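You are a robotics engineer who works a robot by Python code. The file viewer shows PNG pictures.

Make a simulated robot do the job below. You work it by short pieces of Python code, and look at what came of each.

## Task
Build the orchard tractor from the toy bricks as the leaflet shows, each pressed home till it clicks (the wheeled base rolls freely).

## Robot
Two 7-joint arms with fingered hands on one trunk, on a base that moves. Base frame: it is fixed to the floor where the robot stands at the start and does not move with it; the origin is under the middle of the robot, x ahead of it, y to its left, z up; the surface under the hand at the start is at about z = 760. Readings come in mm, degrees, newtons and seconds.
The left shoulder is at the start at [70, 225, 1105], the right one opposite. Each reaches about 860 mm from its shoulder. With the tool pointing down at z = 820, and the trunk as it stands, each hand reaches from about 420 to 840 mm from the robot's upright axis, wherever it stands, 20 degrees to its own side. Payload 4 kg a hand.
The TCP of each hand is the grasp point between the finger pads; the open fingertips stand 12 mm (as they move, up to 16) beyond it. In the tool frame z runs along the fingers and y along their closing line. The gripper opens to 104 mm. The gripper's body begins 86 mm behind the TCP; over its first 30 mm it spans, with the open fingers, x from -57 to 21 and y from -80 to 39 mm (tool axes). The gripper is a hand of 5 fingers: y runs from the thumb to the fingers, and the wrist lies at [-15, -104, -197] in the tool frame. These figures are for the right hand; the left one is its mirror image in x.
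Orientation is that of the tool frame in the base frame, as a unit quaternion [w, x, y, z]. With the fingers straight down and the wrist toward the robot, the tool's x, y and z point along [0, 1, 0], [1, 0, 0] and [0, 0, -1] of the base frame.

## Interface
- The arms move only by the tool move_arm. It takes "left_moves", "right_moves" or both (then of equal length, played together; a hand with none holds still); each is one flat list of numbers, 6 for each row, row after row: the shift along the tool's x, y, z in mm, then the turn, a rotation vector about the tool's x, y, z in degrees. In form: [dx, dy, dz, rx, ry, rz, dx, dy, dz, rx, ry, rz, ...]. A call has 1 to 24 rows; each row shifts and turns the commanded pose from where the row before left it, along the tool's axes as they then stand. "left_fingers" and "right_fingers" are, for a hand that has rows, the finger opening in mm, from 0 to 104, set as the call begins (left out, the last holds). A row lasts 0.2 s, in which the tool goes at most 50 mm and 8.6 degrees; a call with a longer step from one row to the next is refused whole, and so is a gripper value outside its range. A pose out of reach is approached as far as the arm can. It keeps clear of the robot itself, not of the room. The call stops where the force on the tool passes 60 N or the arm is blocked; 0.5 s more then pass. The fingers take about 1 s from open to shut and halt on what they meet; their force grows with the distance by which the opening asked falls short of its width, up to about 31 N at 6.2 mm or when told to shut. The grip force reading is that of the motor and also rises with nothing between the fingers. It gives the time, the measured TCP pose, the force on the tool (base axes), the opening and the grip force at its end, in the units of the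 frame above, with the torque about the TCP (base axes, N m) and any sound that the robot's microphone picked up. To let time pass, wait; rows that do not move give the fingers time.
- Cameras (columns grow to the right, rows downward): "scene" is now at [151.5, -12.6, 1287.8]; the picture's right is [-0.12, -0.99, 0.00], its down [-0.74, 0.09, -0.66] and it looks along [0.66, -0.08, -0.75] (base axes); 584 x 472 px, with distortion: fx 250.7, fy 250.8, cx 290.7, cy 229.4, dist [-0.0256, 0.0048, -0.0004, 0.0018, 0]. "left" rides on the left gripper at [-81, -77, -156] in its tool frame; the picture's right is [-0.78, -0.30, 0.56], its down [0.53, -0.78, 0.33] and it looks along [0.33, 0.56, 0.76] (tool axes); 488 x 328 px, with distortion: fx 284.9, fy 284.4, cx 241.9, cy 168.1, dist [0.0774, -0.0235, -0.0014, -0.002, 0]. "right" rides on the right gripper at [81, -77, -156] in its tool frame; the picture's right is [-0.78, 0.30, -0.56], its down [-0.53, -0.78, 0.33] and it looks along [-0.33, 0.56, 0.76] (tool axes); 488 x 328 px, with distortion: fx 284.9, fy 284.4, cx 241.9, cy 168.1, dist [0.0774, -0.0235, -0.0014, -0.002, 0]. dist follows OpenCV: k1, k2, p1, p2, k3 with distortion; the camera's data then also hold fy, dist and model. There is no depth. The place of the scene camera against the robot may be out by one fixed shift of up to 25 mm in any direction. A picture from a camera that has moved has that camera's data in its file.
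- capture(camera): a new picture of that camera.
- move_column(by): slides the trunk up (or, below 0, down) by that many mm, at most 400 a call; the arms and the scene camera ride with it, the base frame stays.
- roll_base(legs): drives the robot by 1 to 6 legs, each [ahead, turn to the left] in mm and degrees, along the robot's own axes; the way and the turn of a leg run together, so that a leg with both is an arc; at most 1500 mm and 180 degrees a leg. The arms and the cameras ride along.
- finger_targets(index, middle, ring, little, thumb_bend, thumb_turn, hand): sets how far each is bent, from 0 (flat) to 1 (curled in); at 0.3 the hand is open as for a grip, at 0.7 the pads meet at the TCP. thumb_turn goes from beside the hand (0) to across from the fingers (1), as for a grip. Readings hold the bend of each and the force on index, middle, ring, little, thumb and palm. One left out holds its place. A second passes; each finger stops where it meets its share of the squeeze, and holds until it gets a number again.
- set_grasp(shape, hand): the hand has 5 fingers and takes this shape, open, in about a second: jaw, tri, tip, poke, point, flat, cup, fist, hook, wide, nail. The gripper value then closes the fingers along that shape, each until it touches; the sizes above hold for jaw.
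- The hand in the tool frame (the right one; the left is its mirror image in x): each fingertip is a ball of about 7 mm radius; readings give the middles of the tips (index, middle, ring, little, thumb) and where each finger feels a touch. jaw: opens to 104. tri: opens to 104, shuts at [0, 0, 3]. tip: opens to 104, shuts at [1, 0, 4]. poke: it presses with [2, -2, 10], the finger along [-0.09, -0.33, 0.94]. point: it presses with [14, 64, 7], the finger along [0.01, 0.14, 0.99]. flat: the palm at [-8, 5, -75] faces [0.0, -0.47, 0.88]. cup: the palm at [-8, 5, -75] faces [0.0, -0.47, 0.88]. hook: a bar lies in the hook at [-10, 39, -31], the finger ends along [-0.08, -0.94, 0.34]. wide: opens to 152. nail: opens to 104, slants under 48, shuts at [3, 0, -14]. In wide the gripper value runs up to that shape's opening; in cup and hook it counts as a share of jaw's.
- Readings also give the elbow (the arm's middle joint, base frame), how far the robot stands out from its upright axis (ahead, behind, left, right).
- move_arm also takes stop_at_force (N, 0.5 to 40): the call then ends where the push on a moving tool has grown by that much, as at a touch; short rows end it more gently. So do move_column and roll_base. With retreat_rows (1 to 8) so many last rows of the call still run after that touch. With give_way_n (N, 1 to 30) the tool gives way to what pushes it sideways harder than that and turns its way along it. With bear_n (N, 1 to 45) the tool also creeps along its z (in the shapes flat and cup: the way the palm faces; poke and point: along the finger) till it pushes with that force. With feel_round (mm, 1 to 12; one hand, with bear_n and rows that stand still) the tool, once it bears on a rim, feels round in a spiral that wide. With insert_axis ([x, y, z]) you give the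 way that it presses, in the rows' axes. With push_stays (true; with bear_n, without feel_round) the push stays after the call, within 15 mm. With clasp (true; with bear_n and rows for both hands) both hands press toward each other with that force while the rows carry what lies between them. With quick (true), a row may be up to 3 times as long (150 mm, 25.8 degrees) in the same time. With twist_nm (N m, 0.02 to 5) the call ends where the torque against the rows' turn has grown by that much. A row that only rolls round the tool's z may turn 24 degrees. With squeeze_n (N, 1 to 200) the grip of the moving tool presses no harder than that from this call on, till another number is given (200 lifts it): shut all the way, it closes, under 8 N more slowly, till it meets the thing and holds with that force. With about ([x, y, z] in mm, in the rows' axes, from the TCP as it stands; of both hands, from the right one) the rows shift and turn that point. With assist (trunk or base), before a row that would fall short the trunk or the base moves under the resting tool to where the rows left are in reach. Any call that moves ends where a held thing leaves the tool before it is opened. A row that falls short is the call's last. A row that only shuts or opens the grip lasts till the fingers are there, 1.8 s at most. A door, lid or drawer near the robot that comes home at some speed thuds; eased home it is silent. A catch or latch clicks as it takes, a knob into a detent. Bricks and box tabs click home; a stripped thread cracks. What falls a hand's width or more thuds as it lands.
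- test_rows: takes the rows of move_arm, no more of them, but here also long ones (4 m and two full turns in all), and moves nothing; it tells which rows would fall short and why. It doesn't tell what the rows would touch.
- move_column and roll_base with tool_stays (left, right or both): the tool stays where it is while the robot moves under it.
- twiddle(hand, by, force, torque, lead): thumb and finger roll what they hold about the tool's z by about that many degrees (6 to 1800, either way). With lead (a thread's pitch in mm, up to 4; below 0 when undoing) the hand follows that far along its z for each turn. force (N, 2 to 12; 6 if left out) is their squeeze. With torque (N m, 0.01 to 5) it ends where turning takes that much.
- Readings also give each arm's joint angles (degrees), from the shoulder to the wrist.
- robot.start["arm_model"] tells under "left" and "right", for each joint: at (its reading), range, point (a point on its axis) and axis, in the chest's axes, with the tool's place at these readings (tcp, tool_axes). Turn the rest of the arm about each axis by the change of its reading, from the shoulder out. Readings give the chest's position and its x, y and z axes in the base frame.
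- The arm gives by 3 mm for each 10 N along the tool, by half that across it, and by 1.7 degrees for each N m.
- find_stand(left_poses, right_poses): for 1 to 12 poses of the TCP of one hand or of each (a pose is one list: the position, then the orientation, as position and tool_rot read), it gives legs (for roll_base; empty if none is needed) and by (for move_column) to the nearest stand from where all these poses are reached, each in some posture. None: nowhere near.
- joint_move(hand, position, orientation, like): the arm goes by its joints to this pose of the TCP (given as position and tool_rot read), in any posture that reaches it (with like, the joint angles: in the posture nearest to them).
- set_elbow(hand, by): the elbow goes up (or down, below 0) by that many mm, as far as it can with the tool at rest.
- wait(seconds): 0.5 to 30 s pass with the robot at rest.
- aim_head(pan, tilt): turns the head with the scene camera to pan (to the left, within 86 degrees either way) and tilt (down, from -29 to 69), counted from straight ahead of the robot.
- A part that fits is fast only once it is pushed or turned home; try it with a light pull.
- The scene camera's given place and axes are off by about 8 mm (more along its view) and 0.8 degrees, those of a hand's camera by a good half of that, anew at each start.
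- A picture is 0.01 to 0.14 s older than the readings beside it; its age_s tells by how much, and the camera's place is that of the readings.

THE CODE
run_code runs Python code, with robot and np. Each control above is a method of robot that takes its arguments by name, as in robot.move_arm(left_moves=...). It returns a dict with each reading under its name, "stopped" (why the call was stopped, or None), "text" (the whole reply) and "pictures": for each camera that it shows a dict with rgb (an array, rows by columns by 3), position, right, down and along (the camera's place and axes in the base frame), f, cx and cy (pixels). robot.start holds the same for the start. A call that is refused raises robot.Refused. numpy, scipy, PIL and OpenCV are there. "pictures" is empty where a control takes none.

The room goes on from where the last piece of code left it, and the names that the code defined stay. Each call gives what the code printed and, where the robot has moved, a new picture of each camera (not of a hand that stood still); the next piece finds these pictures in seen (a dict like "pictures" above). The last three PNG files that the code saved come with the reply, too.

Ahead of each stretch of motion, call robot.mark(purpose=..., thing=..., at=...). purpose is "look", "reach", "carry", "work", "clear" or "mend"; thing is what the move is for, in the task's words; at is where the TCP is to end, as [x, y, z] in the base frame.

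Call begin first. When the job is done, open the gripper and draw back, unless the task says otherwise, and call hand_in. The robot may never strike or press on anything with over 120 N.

Request:
begin()

```text
The code runs in /workdir/runs/start0.
t: 0.0
left_position: [597.8, 125.3, 1026.9]
left_tool_rot: [0.0, 0.707, 0.707, 0.0]
left_wrist_force: [0.2, 0.4, 0.6]
left_torque: [-0.02, 0.01, -0.03]
left_finger_gap: 103.9
left_gripper_force: 0.2
left_shape: jaw
left_bend: [0.3, 0.3, 0.3, 0.3, 0.3, 0.97]
left_finger forces: [0.0, 0.1, 0.0, 0.1, 0.0, 0.0]
left_fingertips: [[-6.1, 57.8, 3.5], [10.8, 58.3, 4.1], [28.4, 60.1, 0.1], [42.4, 56.9, -18.9], [0.1, -59.0, 2.4]]
left_joint angles: [65.4, 14.8, -30.3, 98.8, 28.7, -115.1, 35.1]
left_elbow: [370.8, 299.4, 986.2]
right_position: [461.7, -245.2, 1009.9]
right_tool_rot: [0.0, 0.707, 0.707, -0.001]
right_wrist_force: [-0.6, 0.6, -0.7]
right_torque: [0.03, 0.02, 0.0]
right_finger_gap: 103.4
right_gripper_force: 0.0
right_shape: jaw
right_bend: [0.3, 0.3, 0.3, 0.3, 0.3, 0.97]
right_finger forces: [0.0, 0.0, 0.1, 0.0, 0.1, 0.0]
right_fingertips: [[5.8, 58.4, 2.8], [-10.6, 58.9, 4.0], [-28.0, 58.8, 0.4], [-44.2, 57.3, -19.4], [0.0, -59.0, 1.8]]
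right_joint angles: [54.8, 47.2, -22.9, 130.1, 57.4, -115.1, 48.2]
right_elbow: [266.8, -460.6, 988.9]
trunk travel left (down, up): [-600.0, 340.0]
robot x, y, heading: [-1.2, -1.4, 0.0]
stands out: [673.0, 270.0, 371.0, 541.0]
chest position: [-0.4, 0.8, 1103.5]
chest axes: [[1.0, 0.0, -0.0002], [0.0, 1.0, 0.0001], [0.0002, -0.0001, 1.0]]
head pan, tilt: [-7.0, 48.3]
at 0 s; pictures: scene, right, left
```

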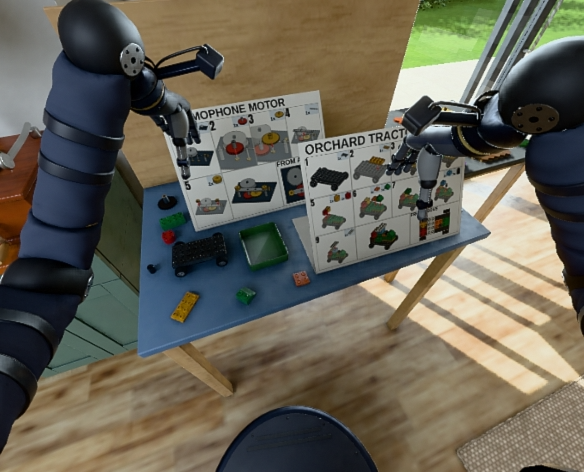

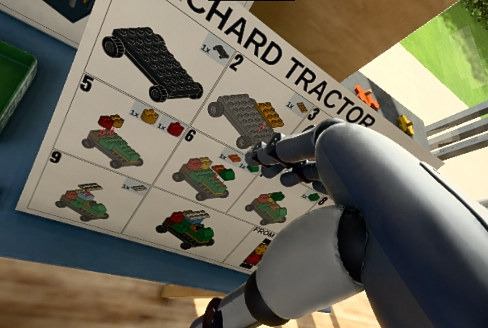

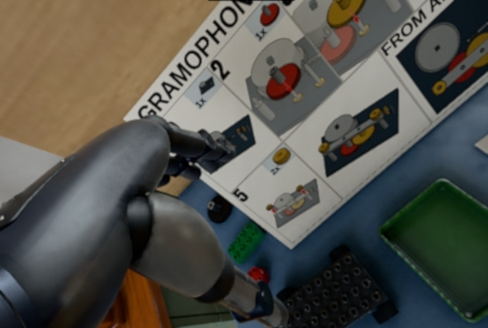

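```python
import numpy as np, cv2, os, pickle
from PIL import Image
print(os.getcwd())
print(robot.start.keys())
P=robot.start['pictures']
for k,v in P.items():
    print(k,{a:(b if a!='rgb' else b.shape) for a,b in v.items()})
def save(img,name,box=None,s=3):
    if isinstance(img,dict): img=img['rgb']
    img=np.asarray(img)
    if box is not None:
        x0,y0,x1,y1=box; img=img[y0:y1,x0:x1]
    im=cv2.resize(img,None,fx=s,fy=s,interpolation=cv2.INTER_CUBIC)
    Image.fromarray(im).save(name)
save(P['scene'],'a.png',(130,170,330,340),6)
save(P['scene'],'b.png',(290,110,490,290),6)
save(P['right'],'c.png',(0,0,400,300),3)
print(robot.start['arm_model'])
```

```text
/workdir/runs/start0
dict_keys(['stopped', 'text', 't', 'left_position', 'left_tool_rot', 'left_wrist_force', 'left_torque', 'left_finger_gap', 'left_gripper_force', 'left_shape', 'left_bend', 'left_finger forces', 'left_fingertips', 'left_joint angles', 'left_elbow', 'right_position', 'right_tool_rot', 'right_wrist_force', 'right_torque', 'right_finger_gap', 'right_gripper_force', 'right_shape', 'right_bend', 'right_finger forces', 'right_fingertips', 'right_joint angles', 'right_elbow', 'trunk travel left (down, up)', 'robot x, y, heading', 'stands out', 'chest position', 'chest axes', 'head pan, tilt', 'pictures', 'arm_model'])
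scene {'position': array([ 151.5,  -12.6, 1287.8]), 'right': array([-0.122 , -0.9925,  0.    ]), 'down': array([-0.7416,  0.0912, -0.6646]), 'along': array([ 0.6596, -0.081 , -0.7472]), 'f': 250.7, 'cx': 290.7, 'cy': 229.4, 'fy': 250.8, 'dist': array([-0.0256,  0.0048, -0.0004,  0.0018,  0.    ]), 'model': 'radial', 'age_s': 0.116, 'rgb': (472, 584, 3)}
right {'position': array([ 384.4, -164.1, 1164.7]), 'right': array([ 0.2966, -0.7755,  0.5573]), 'down': array([-0.777 , -0.5353, -0.3313]), 'along': array([ 0.5553, -0.3347, -0.7613]), 'f': 284.9, 'cx': 241.9, 'cy': 168.1, 'fy': 284.4, 'dist': array([ 0.0774, -0.0235, -0.0014, -0.002 ,  0.    ]), 'model': 'radial', 'age_s': 0.132, 'rgb': (328, 488, 3)}
left {'position': array([ 520.2,   45.3, 1182.4]), 'right': array([-0.2971, -0.7756, -0.5569]), 'down': array([-0.7767,  0.5356, -0.3315]), 'along': array([ 0.5554,  0.334 , -0.7615]), 'f': 284.9, 'cx': 241.9, 'cy': 168.1, 'fy': 284.4, 'dist': array([ 0.0774, -0.0235, -0.0014, -0.002 ,  0.    ]), 'model': 'radial', 'age_s': 0.113, 'rgb': (328, 488, 3)}
{'left': {'at': [65.43, 14.84, -30.28, 98.8, 28.67, -115.11, 35.11], 'range': [[-66.0, 170.0], [-23.0, 147.0], [-147.0, 147.0], [2.0, 144.0], [-164.0, 164.0], [-115.0, 115.0], [-172.0, 172.0]], 'point': [[69.8, 155.1, 0.1], [69.8, 225.1, 0.1], [156.8, 250.4, -39.7], [369.5, 299.8, -117.9], [421.6, 251.8, -45.8], [492.5, 142.0, 119.7], [525.6, 142.0, 75.7]], 'axis': [[0.0, -1.0, 0.0001], [0.4157, 0.0001, 0.9095], [-0.8792, -0.2561, 0.4018], [-0.0084, -0.8348, -0.5504], [-0.3363, 0.5207, -0.7847], [-0.4592, -0.8181, -0.3461], [-0.6018, -0.0002, 0.7987]], 'slides': [False, False, False, False, False, False, False], 'tcp': [597.0, 127.0, -77.6], 'tool_axes': [[-0.0002, 1.0, 0.0], [1.0, 0.0002, -0.0001], [-0.0001, 0.0, -1.0]]}, 'right':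 {'at': [54.82, 47.25, -22.92, 130.06, 57.39, -115.07, 48.16], 'range': [[-66.0, 170.0], [-23.0, 147.0], [-147.0, 147.0], [2.0, 144.0], [-164.0, 164.0], [-115.0, 115.0], [-172.0, 172.0]], 'point': [[69.8, -154.9, 0.1], [69.8, -224.9, 0.1], [124.7, -297.6, -38.6], [268.2, -462.0, -117.2], [309.1, -402.8, -46.0], [357.2, -260.6, 102.0], [390.3, -260.6, 58.0]], 'axis': [[0.0, -1.0, 0.0001], [-0.576, -0.0001, -0.8174], [0.5549, -0.7343, -0.391], [-0.3285, -0.6252, 0.708], [0.2279, 0.6749, 0.7018], [0.595, -0.6671, 0.4483], [0.6016, -0.0003, -0.7988]], 'slides': [False, False, False, False, False, False, False], 'tcp': [461.6, -245.6, -95.3], 'tool_axes': [[0.0002, 1.0, -0.0002], [1.0, -0.0002, -0.0003], [-0.0003, -0.0002, -1.0]]}}
at 0 s; pictures: a.png, b.png, c.png
```

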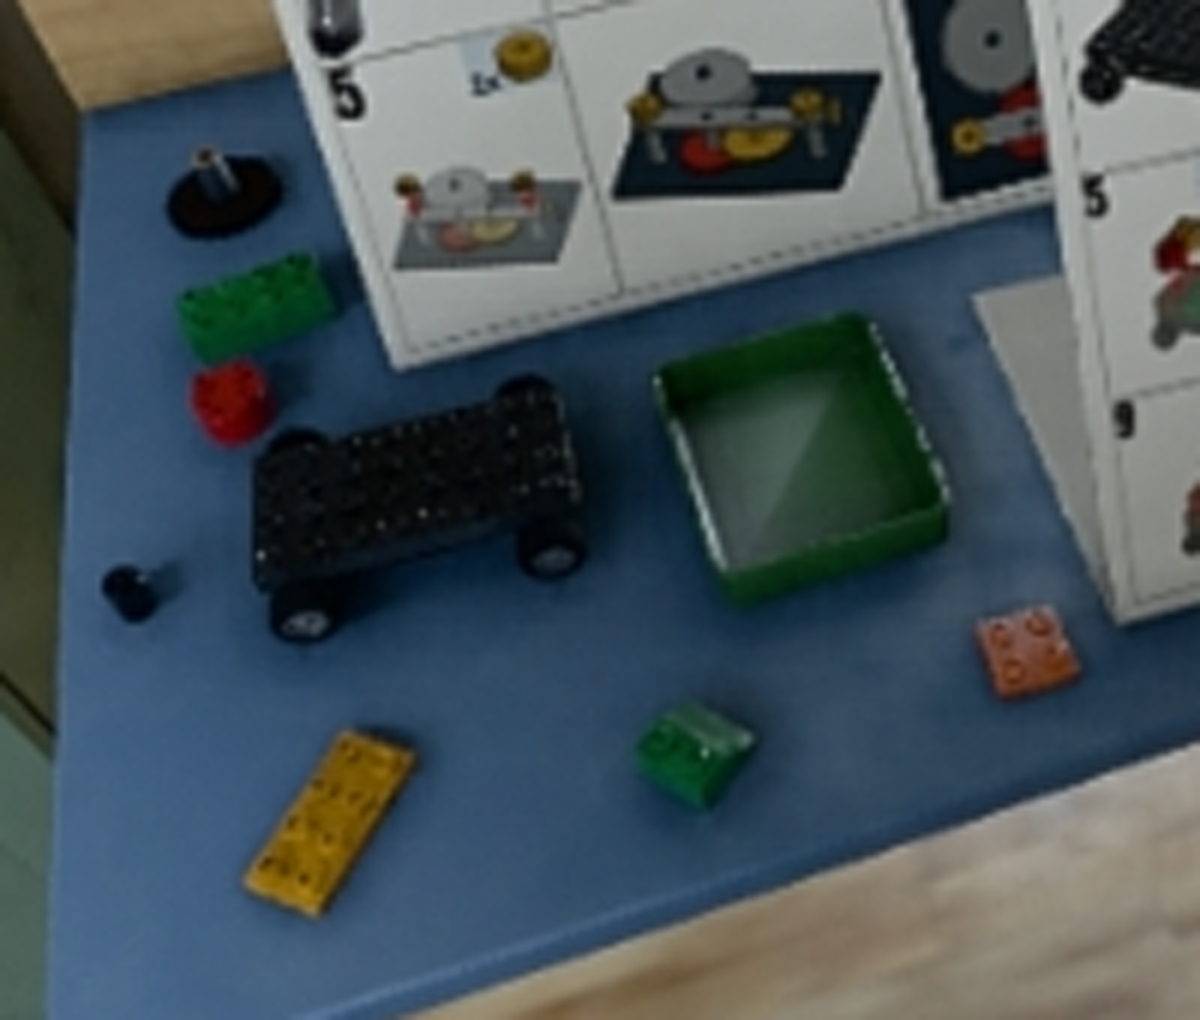

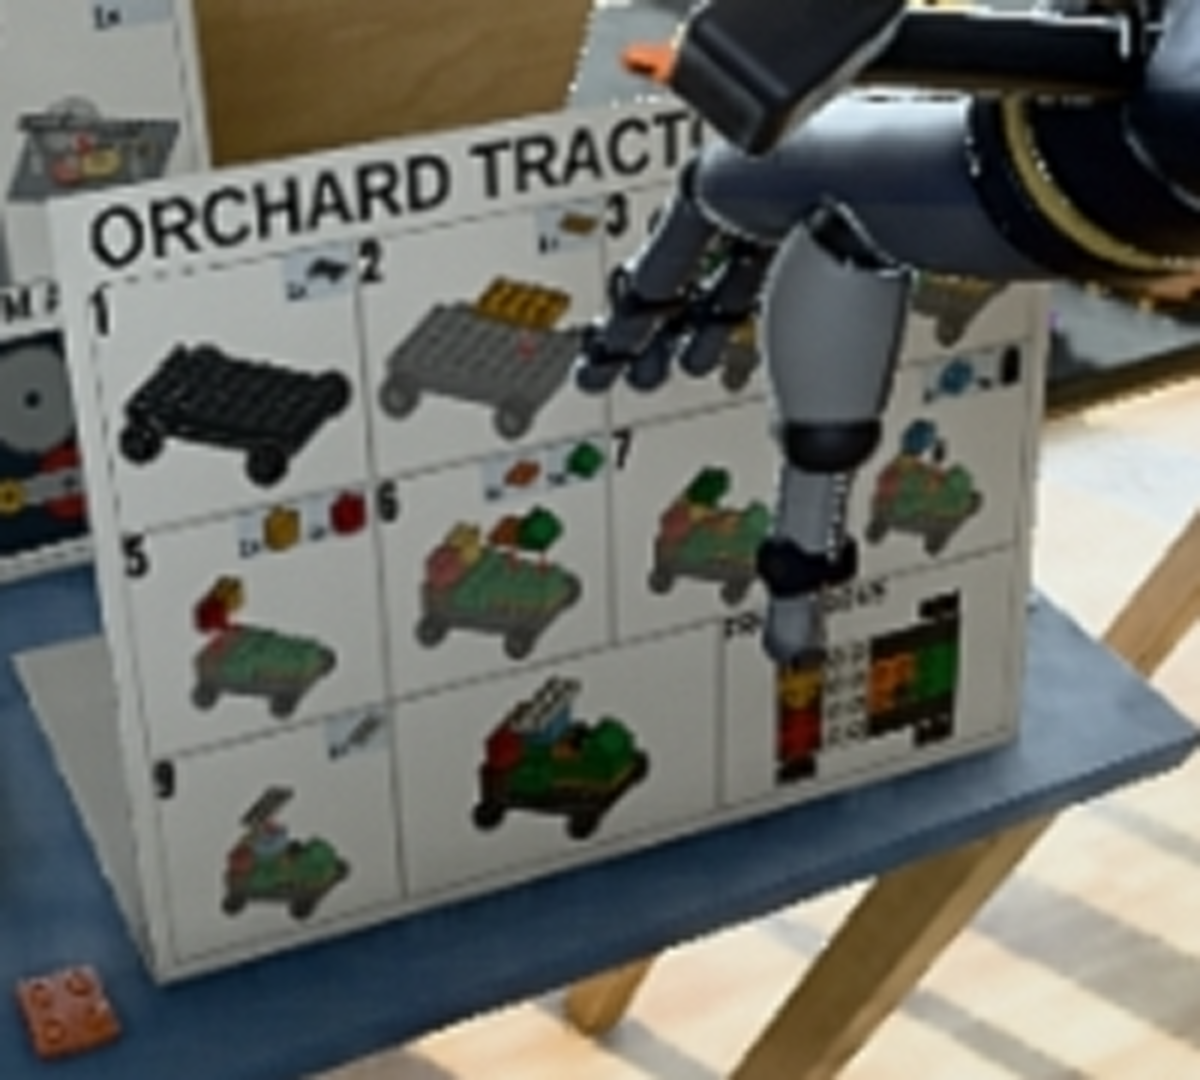

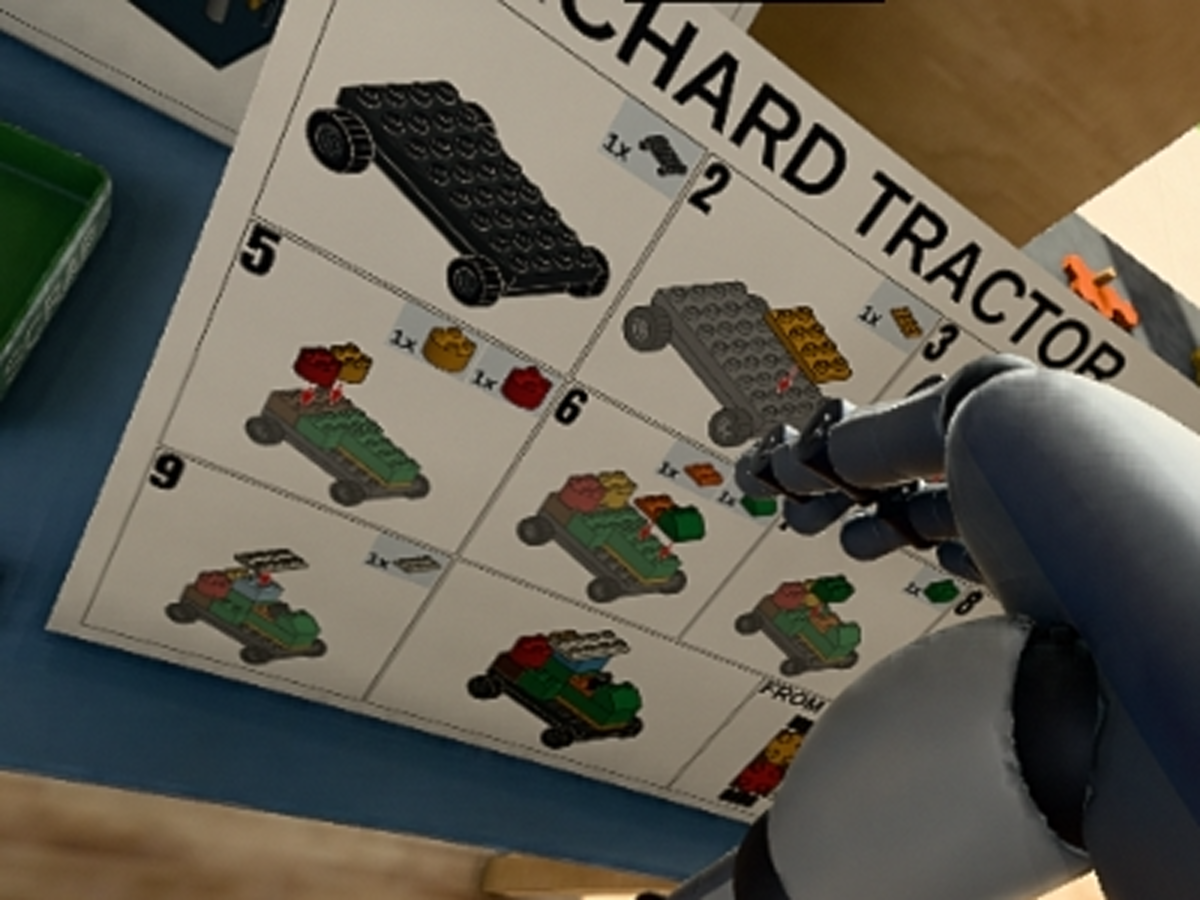

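```python
save(P['scene'],'a.png',(0,0,300,300),4)
save(P['scene'],'b.png',(290,0,584,300),4)
save(P['left'],'c.png',None,3)
```

```text
at 0 s; pictures: a.png, b.png, c.png
```

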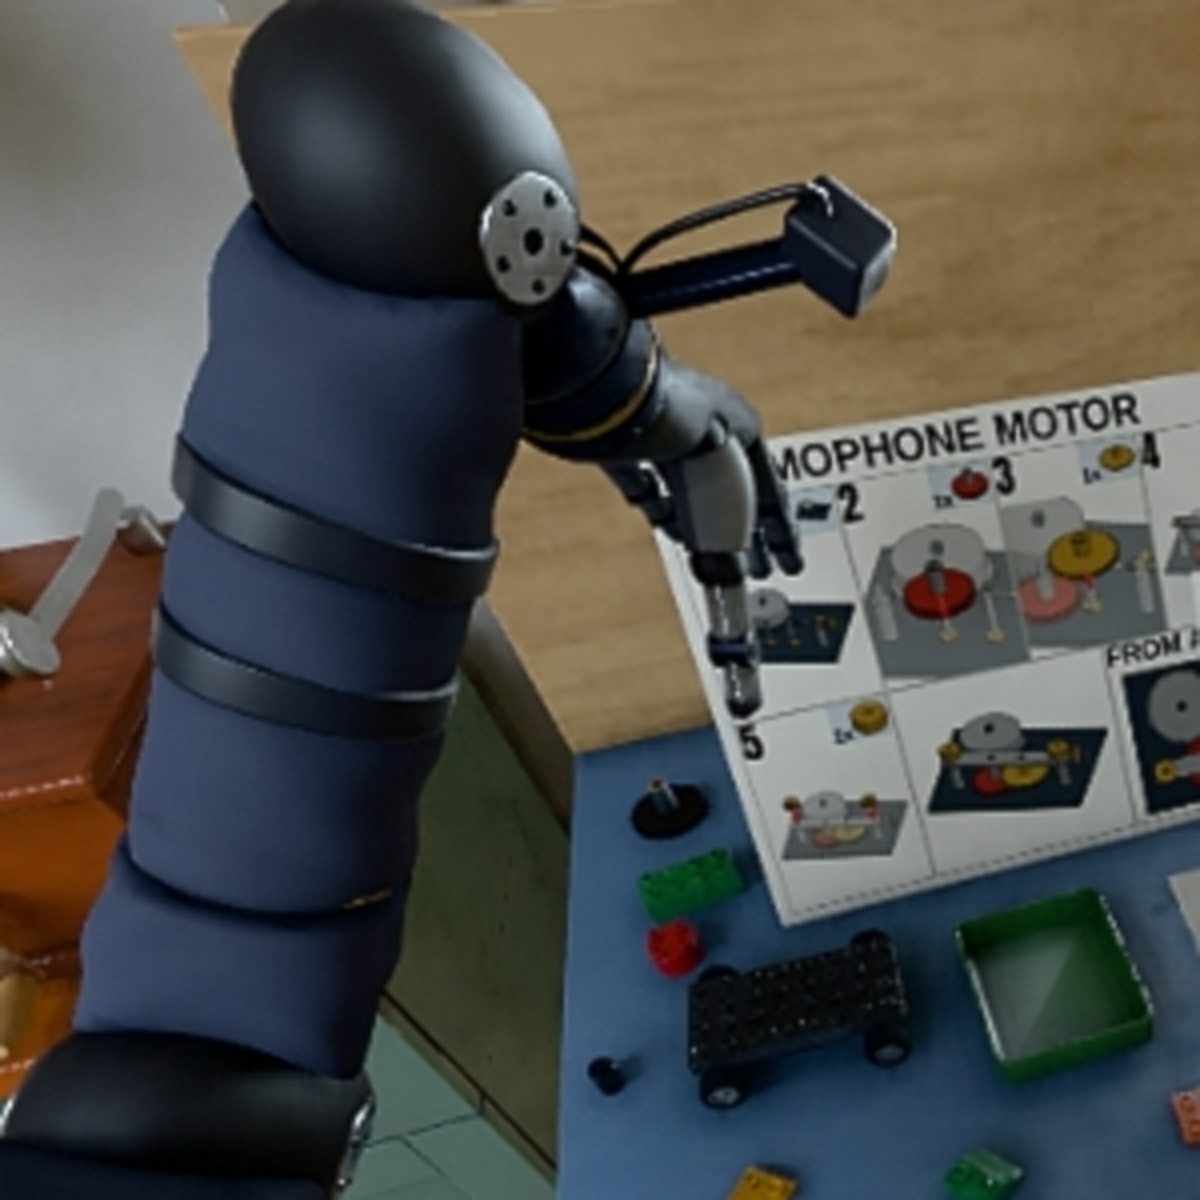

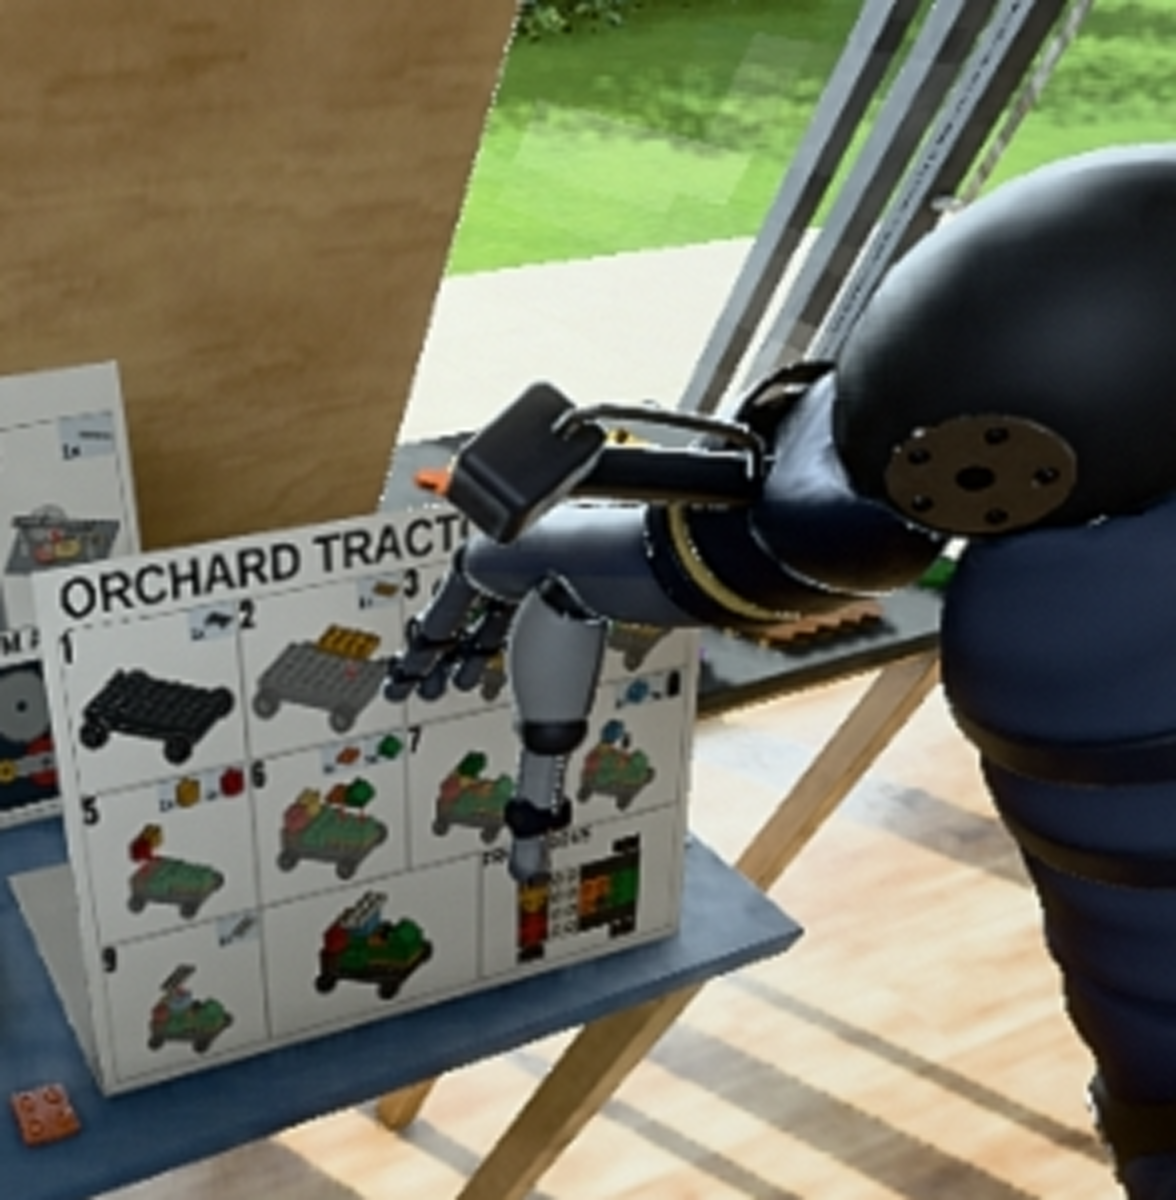

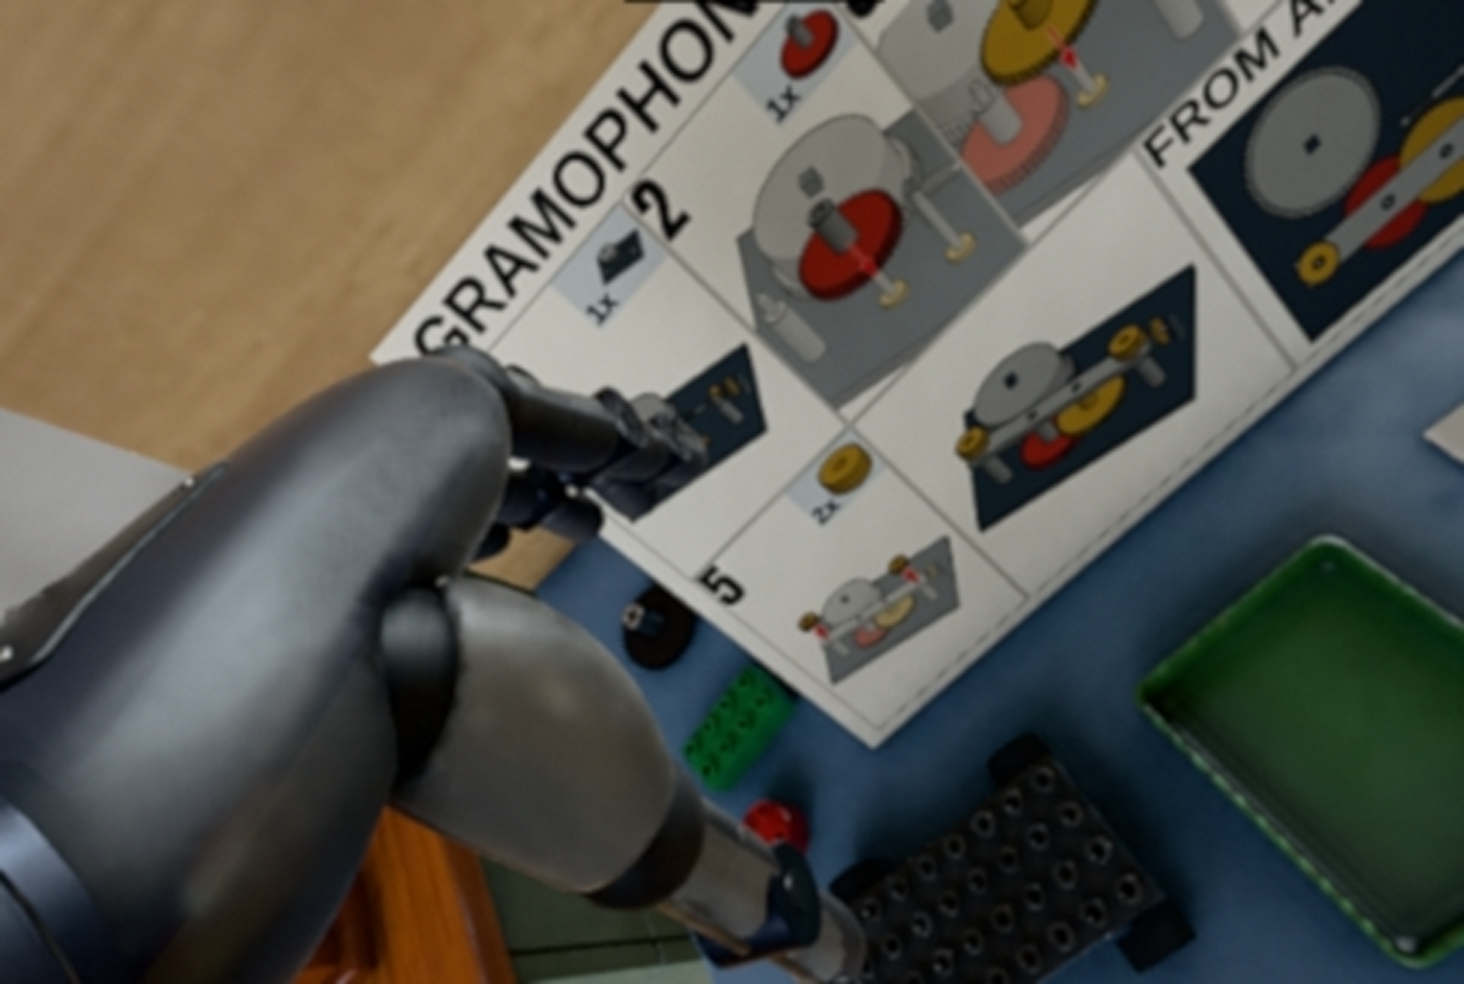

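```python
from scipy.spatial.transform import Rotation as Rot
def Kmat(c): return np.array([[c['f'],0,c['cx']],[0,c.get('fy',c['f']),c['cy']],[0,0,1.]])
def Rcam(c): return np.array([c['right'],c['down'],c['along']],float)
def ray(c,uv):
    p=cv2.undistortPoints(np.array(uv,float).reshape(-1,1,2),Kmat(c),np.array(c['dist'],float)).reshape(-1,2)
    d=np.c_[p,np.ones(len(p))]@Rcam(c)
    return d/np.linalg.norm(d,axis=1,keepdims=True)
def onz(c,uv,z):
    d=ray(c,uv); o=np.array(c['position'],float)
    t=(z-o[2])/d[:,2]
    return o+d*t[:,None]
def proj(c,X):
    X=np.array(X,float).reshape(-1,3)
    q=(X-np.array(c['position']))@Rcam(c).T
    uv,_=cv2.projectPoints(q,np.zeros(3),np.zeros(3),Kmat(c),np.array(c['dist'],float))
    return uv.reshape(-1,2)
np.set_printoptions(precision=1,suppress=True,linewidth=150)
S=P['scene']
pts={'tableFL':(139,355),'tableFR':(490,233),'tableBL':(144,188),'yplate':(185,306),'gslope':(246,296),'oplate':(301,279),'black':(152,269),'red':(169,237),'gbrick':(173,222),'gear':(167,203),'trayFL':(252,270),'trayFR':(288,259),'leafL':(317,273),'leafR':(459,233),'gramL':(196,231)}
for k,v in pts.items(): print(k,onz(S,[v],760)[0])
print('base',onz(S,[(172,246),(223,234),(227,254),(173,267)],795))
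print('2nd table',onz(S,[(464,177),(526,161),(390,111),(400,120),(446,109)],760))
def topdown(c,x0,x1,y0,y1,z,res=1.0):
    xs=np.arange(x1,x0,-res); ys=np.arange(y1,y0,-res)
    Y,X=np.meshgrid(ys,xs)
    Pn=np.stack([X,Y,np.full_like(X,z,dtype=float)],-1).reshape(-1,3)
    q=(Pn-np.array(c['position']))@Rcam(c).T
    a=q[:,0]/q[:,2]; b=q[:,1]/q[:,2]
    k1,k2,p1,p2,k3=c['dist']; r2=a*a+b*b; f=1+k1*r2+k2*r2*r2
    u=(a*f+2*p1*a*b+p2*(r2+2*a*a))*c['f']+c['cx']; v=(b*f+p1*(r2+2*b*b)+2*p2*a*b)*c['fy']+c['cy']
    bad=(q[:,2]<=0)|(r2>3.5); u[bad]=-10; v[bad]=-10
    return cv2.remap(np.asarray(c['rgb']),u.reshape(X.shape).astype(np.float32),v.reshape(X.shape).astype(np.float32),cv2.INTER_CUBIC)
Image.fromarray(topdown(S,200,1400,-1200,500,760,1.5)).save('a.png')
```

```text
tableFL [324.9 268.1 760. ]
tableFR [ 535.4 -623.9  760. ]
tableBL [861.1 395.2 760. ]
yplate [419.3 192.3 760. ]
gslope [427.8  56.5 760. ]
oplate [456.5 -74.9 760. ]
black [528.5 289.8 760. ]
red [630.5 267.8 760. ]
gbrick [687.9 267.5 760. ]
gear [774.6 302.1 760. ]
trayFL [496.1  41.3 760. ]
trayFR [518.  -50.6 760. ]
leafL [ 468.2 -116.1  760. ]
leafR [ 546.3 -536.   760. ]
gramL [643.9 195.7 760. ]
base [[567.6 235.8 795. ]
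 [592.1 110.4 795. ]
 [526.1  97.2 795. ]
 [503.4 221.6 795. ]]
2nd table [[ 786.8 -701.1  760. ]
 [ 853.3 -998.7  760. ]
 [1330.8 -648.7  760. ]
 [1231.7 -657.4  760. ]
 [1324.  -940.1  760. ]]
at 0 s; pictures: a.png
```

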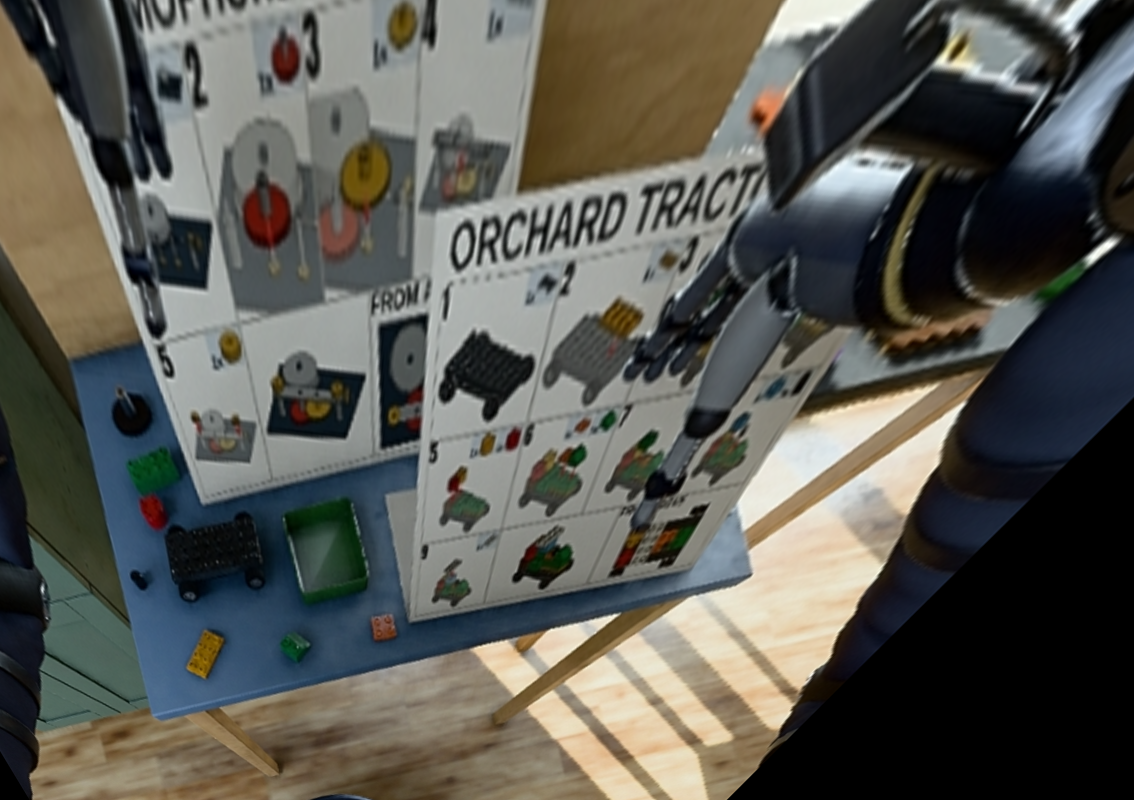

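```python
def tri(obs):
    A=np.zeros((3,3));b=np.zeros(3)
    for c,uv in obs:
        d=ray(c,[uv])[0];o=np.array(c['position'],float);M=np.eye(3)-np.outer(d,d);A+=M;b+=M@o
    X=np.linalg.solve(A,b)
    return X,[np.round(proj(c,X)[0]-uv,1) for c,uv in obs]
Rr=P['right']
for s,r in [((352.5,190.3),(187.7,126.7)),((317,273.5),(16,209.5)),((349.5,150),(234.5,51)),((356,226.5),(152,185.5)),((358,259.5),(121,233.5)),((410.5,243.5),(222,263))]:
    print(tri([(S,s),(Rr,r)]))
r=robot.capture(camera='right')
print(r.keys())
```

```text
(array([ 548.6, -193.8,  944.9]), [array([-0.,  0.]), array([-0., -0.])])
(array([ 451.2, -109.8,  787.4]), [array([-0.4, -0.2]), array([0.3, 0.9])])
(array([ 588. , -186.4, 1015.7]), [array([0.3, 0.8]), array([ 0.7, -2.3])])
(array([ 511. , -203.5,  871.3]), [array([-0.6, -0.3]), array([0.5, 1.2])])
(array([ 471.5, -211.1,  797. ]), [array([-0.7, -0.3]), array([0.6, 1.2])])
(array([ 491.3, -344.6,  811.7]), [array([-1.2, -0. ]), array([1.3, 1.4])])
dict_keys(['stopped', 'text', 'taken', 'pictures'])
at 0 s; pictures: none, as the robot has not moved
```

```python
def q2R(q): return Rot.from_quat([q[1],q[2],q[3],q[0]]).as_matrix()
def R2q(R):
    q=Rot.from_matrix(R).as_quat(); q=np.array([q[3],q[0],q[1],q[2]]); return q if q[0]>=0 else -q
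st=robot.start
CAMT={}
for h in ('left','right'):
    R=q2R(st[h+'_tool_rot']); p=np.array(st[h+'_position']); c=P[h]
    CAMT[h]=(R.T@(np.array(c['position'])-p), Rcam(c)@R)
    print(h,CAMT[h][0],np.round(CAMT[h][1],3).tolist())
def camat(h,p,R):
    c=dict(P[h]); c['position']=np.array(p)+R@CAMT[h][0]; M=CAMT[h][1]@R.T
    c['right'],c['down'],c['along']=M; return c
# leaflet frame
LO=np.array([451.2,-109.8,787.4]); LU=np.array([0.215,-0.977,0]); LU/=np.linalg.norm(LU)
LV=np.array([116.5,24.7,218.7]); LV-=LU*(LV@LU); LV/=np.linalg.norm(LV); LN=np.cross(LU,LV); print(LU*100,LV*100,LN*100)
def onplane(c,uv,O,N):
    d=ray(c,uv);o=np.array(c['position'],float); t=((O-o)@N)/(d@N); return o+d*t[:,None]
for uv in [(298,143),(459,233),(464,158),(352.5,190.3),(410.5,243.5)]:
    X=onplane(S,[uv],LO,LN)[0]; print(X,(X-LO)@LU,(X-LO)@LV)
def warp(c,O,U,V,u0,u1,v0,v1,res):
    us=np.arange(u0,u1,res); vs=np.arange(v1,v0,-res); A,B=np.meshgrid(us,vs)
    Pn=O+A.reshape(-1,1)*U+B.reshape(-1,1)*V
    q=(Pn-np.array(c['position']))@Rcam(c).T
    a=q[:,0]/q[:,2]; b=q[:,1]/q[:,2]
    k1,k2,p1,p2,k3=c['dist']; r2=a*a+b*b; f=1+k1*r2+k2*r2*r2
    u=(a*f+2*p1*a*b+p2*(r2+2*a*a))*c['f']+c['cx']; v=(b*f+p1*(r2+2*b*b)+2*p2*a*b)*c['fy']+c['cy']
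    bad=(q[:,2]<=0)|(r2>2.5); u[bad]=-10; v[bad]=-10
    return cv2.remap(np.asarray(c['rgb']),u.reshape(A.shape).astype(np.float32),v.reshape(A.shape).astype(np.float32),cv2.INTER_CUBIC)
def avgcap(cam,n=6):
    cs=[robot.capture(camera=cam)['pictures'][cam] for i in range(n)]
    c=dict(cs[-1]); c['rgb']=np.clip(np.mean([np.asarray(k['rgb'],float) for k in cs],0)+.5,0,255).astype(np.uint8); return c
R0=avgcap('right'); S0=avgcap('scene'); L0=avgcap('left')
Image.fromarray(warp(R0,LO,LU,LV,-10,300,-10,300,0.25)).save('a.png')
Image.fromarray(warp(S0,LO,LU,LV,-10,440,-10,320,0.4)).save('b.png')
```

```text
left [ -80.   -77.6 -155.5] [[-0.776, -0.297, 0.557], [0.536, -0.777, 0.332], [0.334, 0.555, 0.762]]
right [  80.9  -77.5 -154.8] [[-0.776, 0.296, -0.557], [-0.535, -0.777, 0.333], [-0.334, 0.556, 0.761]]
[ 21.5 -97.7   0. ] [46.7 10.3 87.8] [-85.8 -18.9  47.8]
[ 586.1  -79.9 1041.2] -0.2072743572478815 288.9376650291526
[ 534.9 -520.9  775.3] 419.4744602942915 -13.806379685765327
[ 627.7 -495.9  951.6] 414.97920085781647 186.9149557918828
[ 555.  -196.7  939.3] 107.20738156414976 173.01264048592648
[ 507.5 -363.8  788.2] 260.1677714534279 0.8607774901460967
at 0 s; pictures: a.png, b.png
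```

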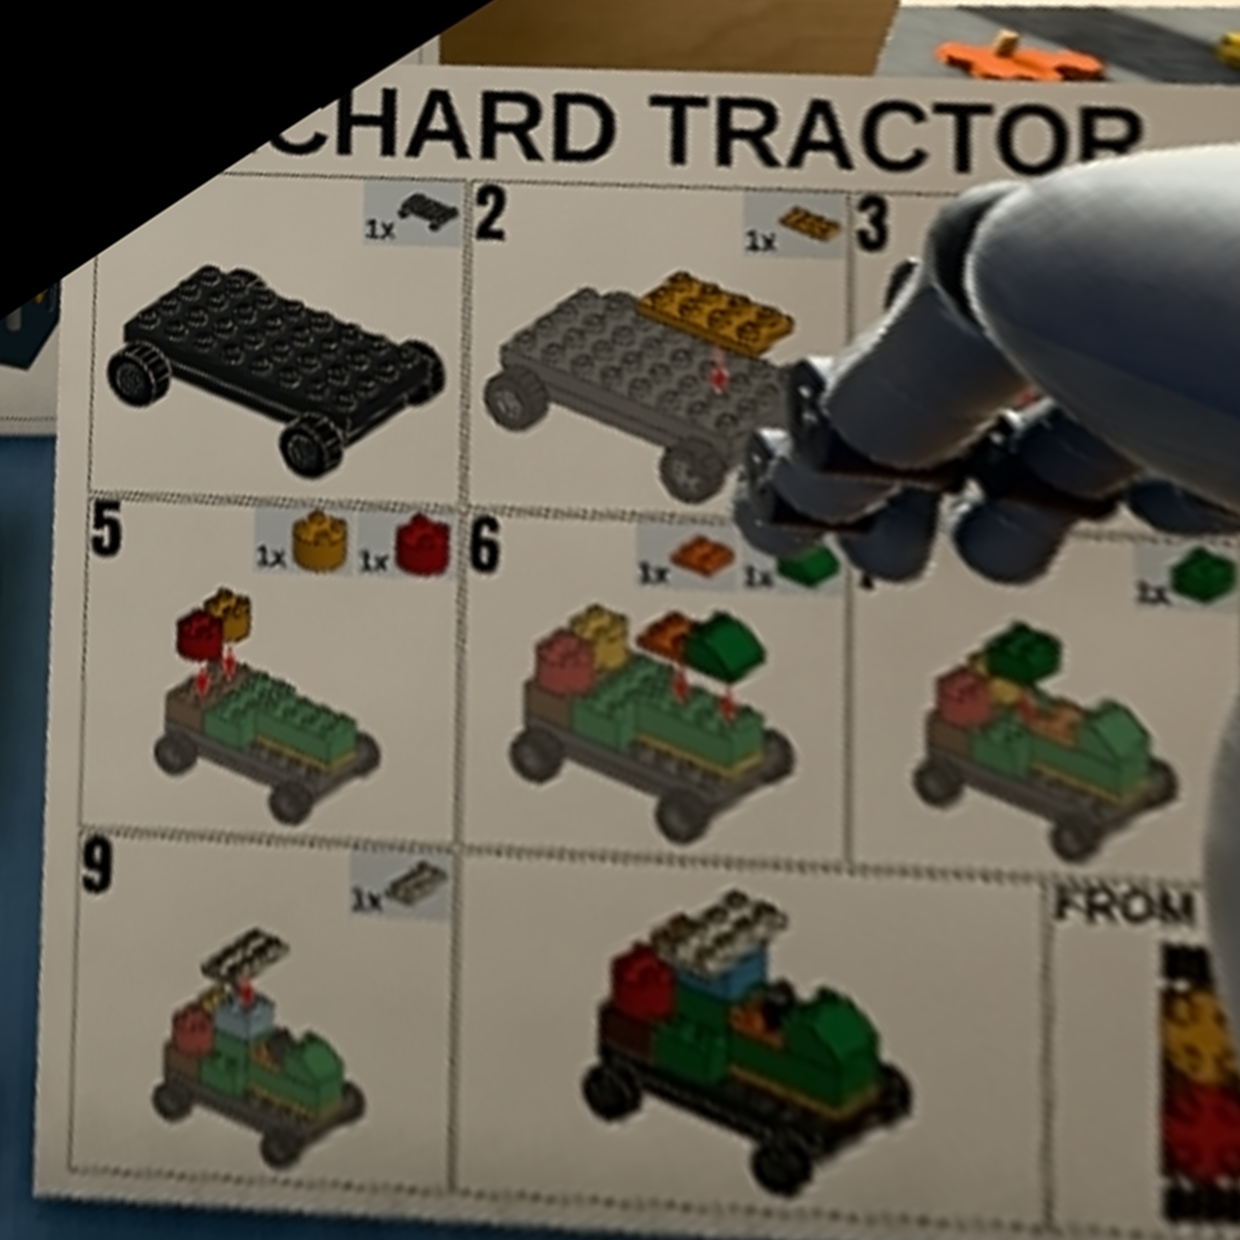

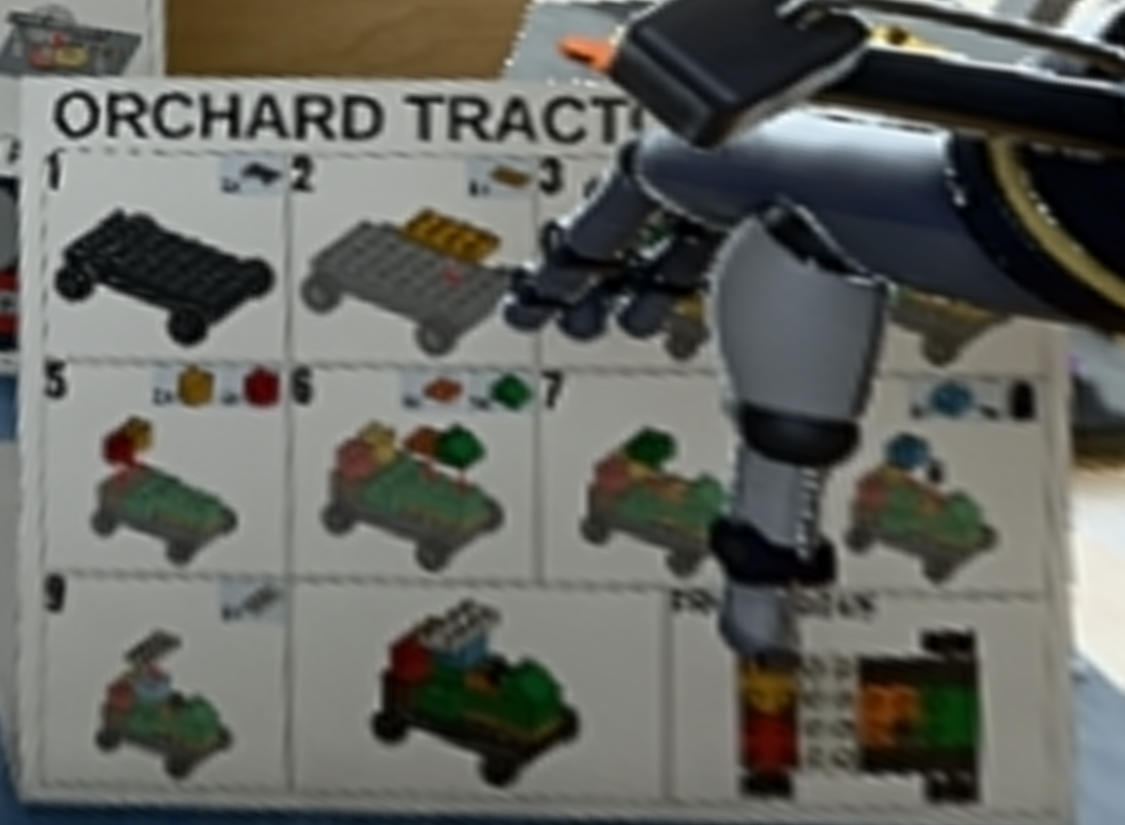

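```python
robot.mark(purpose="look",thing="toy bricks on the second table",at=[462,-245,1010])
r=robot.aim_head(pan=-42,tilt=35)
print(r['text'])
```

```text
t: 1.4
left_position: [597.8, 125.3, 1026.9]
left_tool_rot: [0.0, 0.707, 0.707, 0.0]
left_wrist_force: [-0.2, -0.3, 0.0]
left_torque: [-0.01, -0.01, 0.03]
left_finger_gap: 103.9
left_gripper_force: 0.0
left_shape: jaw
left_bend: [0.3, 0.3, 0.3, 0.3, 0.3, 0.97]
left_finger forces: [0.1, 0.0, 0.0, 0.0, 0.1, 0.1]
left_fingertips: [[-6.1, 57.8, 3.5], [10.8, 58.3, 4.1], [28.4, 60.1, 0.1], [42.4, 56.9, -18.9], [0.1, -59.0, 2.4]]
left_joint angles: [65.4, 14.8, -30.3, 98.8, 28.7, -115.1, 35.1]
left_elbow: [370.8, 299.4, 986.2]
right_position: [461.6, -245.2, 1009.9]
right_tool_rot: [0.0, 0.707, 0.707, -0.001]
right_wrist_force: [0.8, 0.3, 0.2]
right_torque: [0.01, -0.01, 0.0]
right_finger_gap: 103.4
right_gripper_force: 0.0
right_shape: jaw
right_bend: [0.3, 0.3, 0.3, 0.3, 0.3, 0.97]
right_finger forces: [0.1, 0.0, 0.0, 0.0, 0.0, 0.1]
right_fingertips: [[5.8, 58.4, 2.8], [-10.6, 58.9, 4.0], [-28.0, 58.8, 0.4], [-44.2, 57.3, -19.4], [0.0, -59.0, 1.8]]
right_joint angles: [54.8, 47.2, -22.9, 130.1, 57.4, -115.1, 48.2]
right_elbow: [266.8, -460.6, 988.9]
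trunk travel left (down, up): [-600.0, 340.0]
robot x, y, heading: [-1.2, -1.4, 0.0]
stands out: [673.0, 270.0, 371.0, 541.0]
chest position: [-0.4, 0.8, 1103.5]
chest axes: [[1.0, 0.0, -0.0002], [0.0, 1.0, 0.0001], [0.0002, -0.0001, 1.0]]
head pan, tilt: [-41.9, 35.0]
at 1 s; pictures: scene
```

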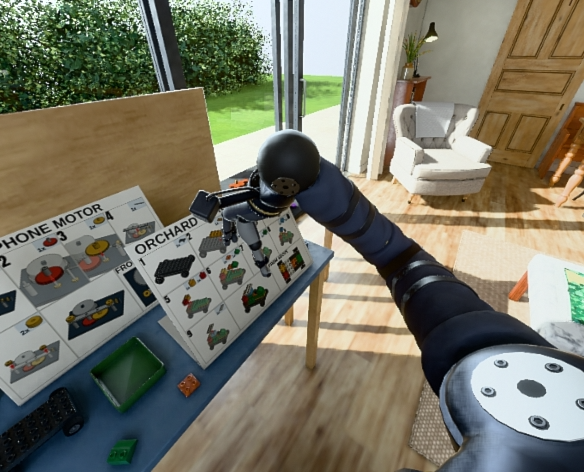

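```python
LAST={'r':r}
def keep(r):
    LAST['r']=r; return r
def pose(h):
    r=LAST['r']; return np.array(r[h+'_position'],float), q2R(r[h+'_tool_rot'])
def rows_from(p0,R0,poses):
    out=[];p=np.array(p0,float);R=R0
    for q,Q in poses:
        out+=list(R.T@(np.array(q)-p))+list(np.degrees(Rot.from_matrix(R.T@Q).as_rotvec())); p=np.array(q,float);R=Q
    return [float(x) for x in out]
def slerp(A,B,t): return A@Rot.from_rotvec(Rot.from_matrix(A.T@B).as_rotvec()*t).as_matrix()
def ang(A,B): return np.degrees(np.linalg.norm(Rot.from_matrix(A.T@B).as_rotvec()))
def path(p0,R0,wps,v=40,w=7.5,n=None,rnd=25,ease=True):
    """wps: list of (pos,R); rounded corners; returns poses one per row"""
    W=[(np.array(p0,float),R0)]+[(np.array(p,float),R) for p,R in wps]
    Ps=[W[0][0]];Rs=[W[0][1]]
    for (a,A),(b,B) in zip(W[:-1],W[1:]):
        m=max(2,int(max(np.linalg.norm(b-a)/1.0,ang(A,B)/0.19)))
        for t in np.linspace(0,1,m+1)[1:]: Ps.append(a+(b-a)*t);Rs.append(slerp(A,B,t))
    Ps=np.array(Ps)
    if rnd and len(W)>2:
        Q=Ps.copy();N=len(Ps)
        for i in range(N):
            k=min(rnd,i,N-1-i); Q[i]=Ps[i-k:i+k+1].mean(0)
        Ps=Q
    d=[0]+[max(np.linalg.norm(Ps[i+1]-Ps[i])/v,ang(Rs[i],Rs[i+1])/w) for i in range(len(Ps)-1)]
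    s=np.cumsum(d);L=s[-1]
    if n is None: n=max(1,int(np.ceil(L+(1 if ease and L>1 else 0))))
    st=np.ones(n)
    if ease and n>=3: st[0]=st[-1]=0.5
    ts=np.cumsum(st)/st.sum()*L
    out=[]
    for t in ts:
        j=min(max(np.searchsorted(s,t),1),len(s)-1); f=np.clip((t-s[j-1])/max(s[j]-s[j-1],1e-9),0,1)
        out.append((Ps[j-1]+(Ps[j]-Ps[j-1])*f,slerp(Rs[j-1],Rs[j],f)))
    out[-1]=W[-1]
    return out
def brief(r,hs=('left','right')):
    print('t',r['t'],'stopped:',r['stopped'],'| base',r['robot x, y, heading'],'chest z',r['chest position'][2])
    for h in hs:
        print(' ',h,r[h+'_position'],r[h+'_tool_rot'],'F',r[h+'_wrist_force'],'T',r[h+'_torque'],'gap',r[h+'_finger_gap'],'grip',r[h+'_gripper_force'],'ff',r[h+'_finger forces'],'J',r[h+'_joint angles'])
    known=('t:','left_','right_','trunk travel','robot x','stands out','chest ','head pan')
    for l in r['text'].split('\n'):
        if l and not l.startswith(known): print('  >>',l)
def test(h,wps,**k):
    p,R=pose(h); rows=rows_from(p,R,wps)
    t=robot.test_rows(**{h+'_moves':rows}); print(t['text']); return t
def go(h,wps,fingers=None,v=40,w=7.5,rnd=25,n=None,ease=True,quiet=False,start=None,**kw):
    p,R=pose(h) if start is None else start
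    ps=path(p,R,wps,v,w,n,rnd,ease)
    for i in range(0,len(ps),24):
        a={h+'_moves':rows_from(p,R,ps[i:i+24])}
        if fingers is not None and i==0: a[h+'_fingers']=fingers
        r=keep(robot.move_arm(**a,**kw)); p,R=ps[min(i+23,len(ps)-1)]
        if r['stopped']: break
    if not quiet: brief(r,(h,))
    return r
M=np.array([LU,-LV,-LN]); Rt=M.T@CAMT['right'][1]; U_,_,V_=np.linalg.svd(Rt); Rt=U_@V_
cp=LO+425*LU+120*LV+275*LN
pt=cp-Rt@CAMT['right'][0]
print(cp,pt,np.round(Rt,2).tolist(),ang(pose('right')[1],Rt),'wrist',pt+Rt@[-15,-104,-197])
t=test('right',[(pt,Rt)])
```

```text
[ 362.7 -564.4 1024.3] [ 507.6 -532.1  904. ] [[-0.2, 0.9, 0.38], [0.75, -0.1, 0.65], [0.63, 0.42, -0.66]] 49.18653536205636 wrist [ 342.3 -661.2  980.7]
every row is in reach
right fingertips at the last pose, as now bent (base frame): [[560.0, -532.0, 929.0], [565.0, -544.0, 918.0], [567.0, -560.0, 910.0], [561.0, -583.0, 912.0], [455.0, -525.0, 877.0]]
at 1 s; pictures: scene
```

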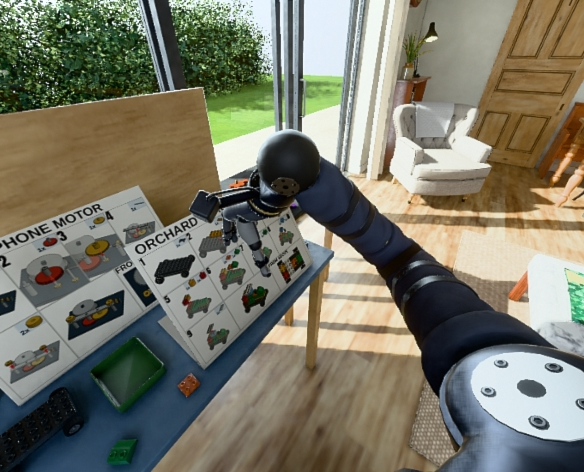

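```python
robot.mark(purpose="look",thing="leaflet",at=[float(x) for x in pt])
r=go('right',[(pt,Rt)])
R1=avgcap('right'); S1=avgcap('scene')
Image.fromarray(warp(R1,LO,LU,LV,190,440,-30,280,0.25)).save('a.png')
save(S1,'b.png',(190,130,370,270),6)
```

```text
t 3.7 stopped: None | base [-1.2, -1.4, 0.0] chest z 1103.2
  right [510.9, -532.6, 902.3] [-0.095, 0.623, 0.662, 0.406] F [0.0, 0.2, 0.0] T [-0.04, 0.0, 0.04] gap 103.8 grip 0.0 ff [0.1, 0.0, 0.1, 0.1, 0.1, 0.0] J [10.2, 44.0, 38.1, 75.3, 94.8, -77.3, -22.3]
  >> right joints allow a turn about the tool's z of: [170.0, -60.0]
at 4 s; pictures: scene, right, a.png, b.png
```

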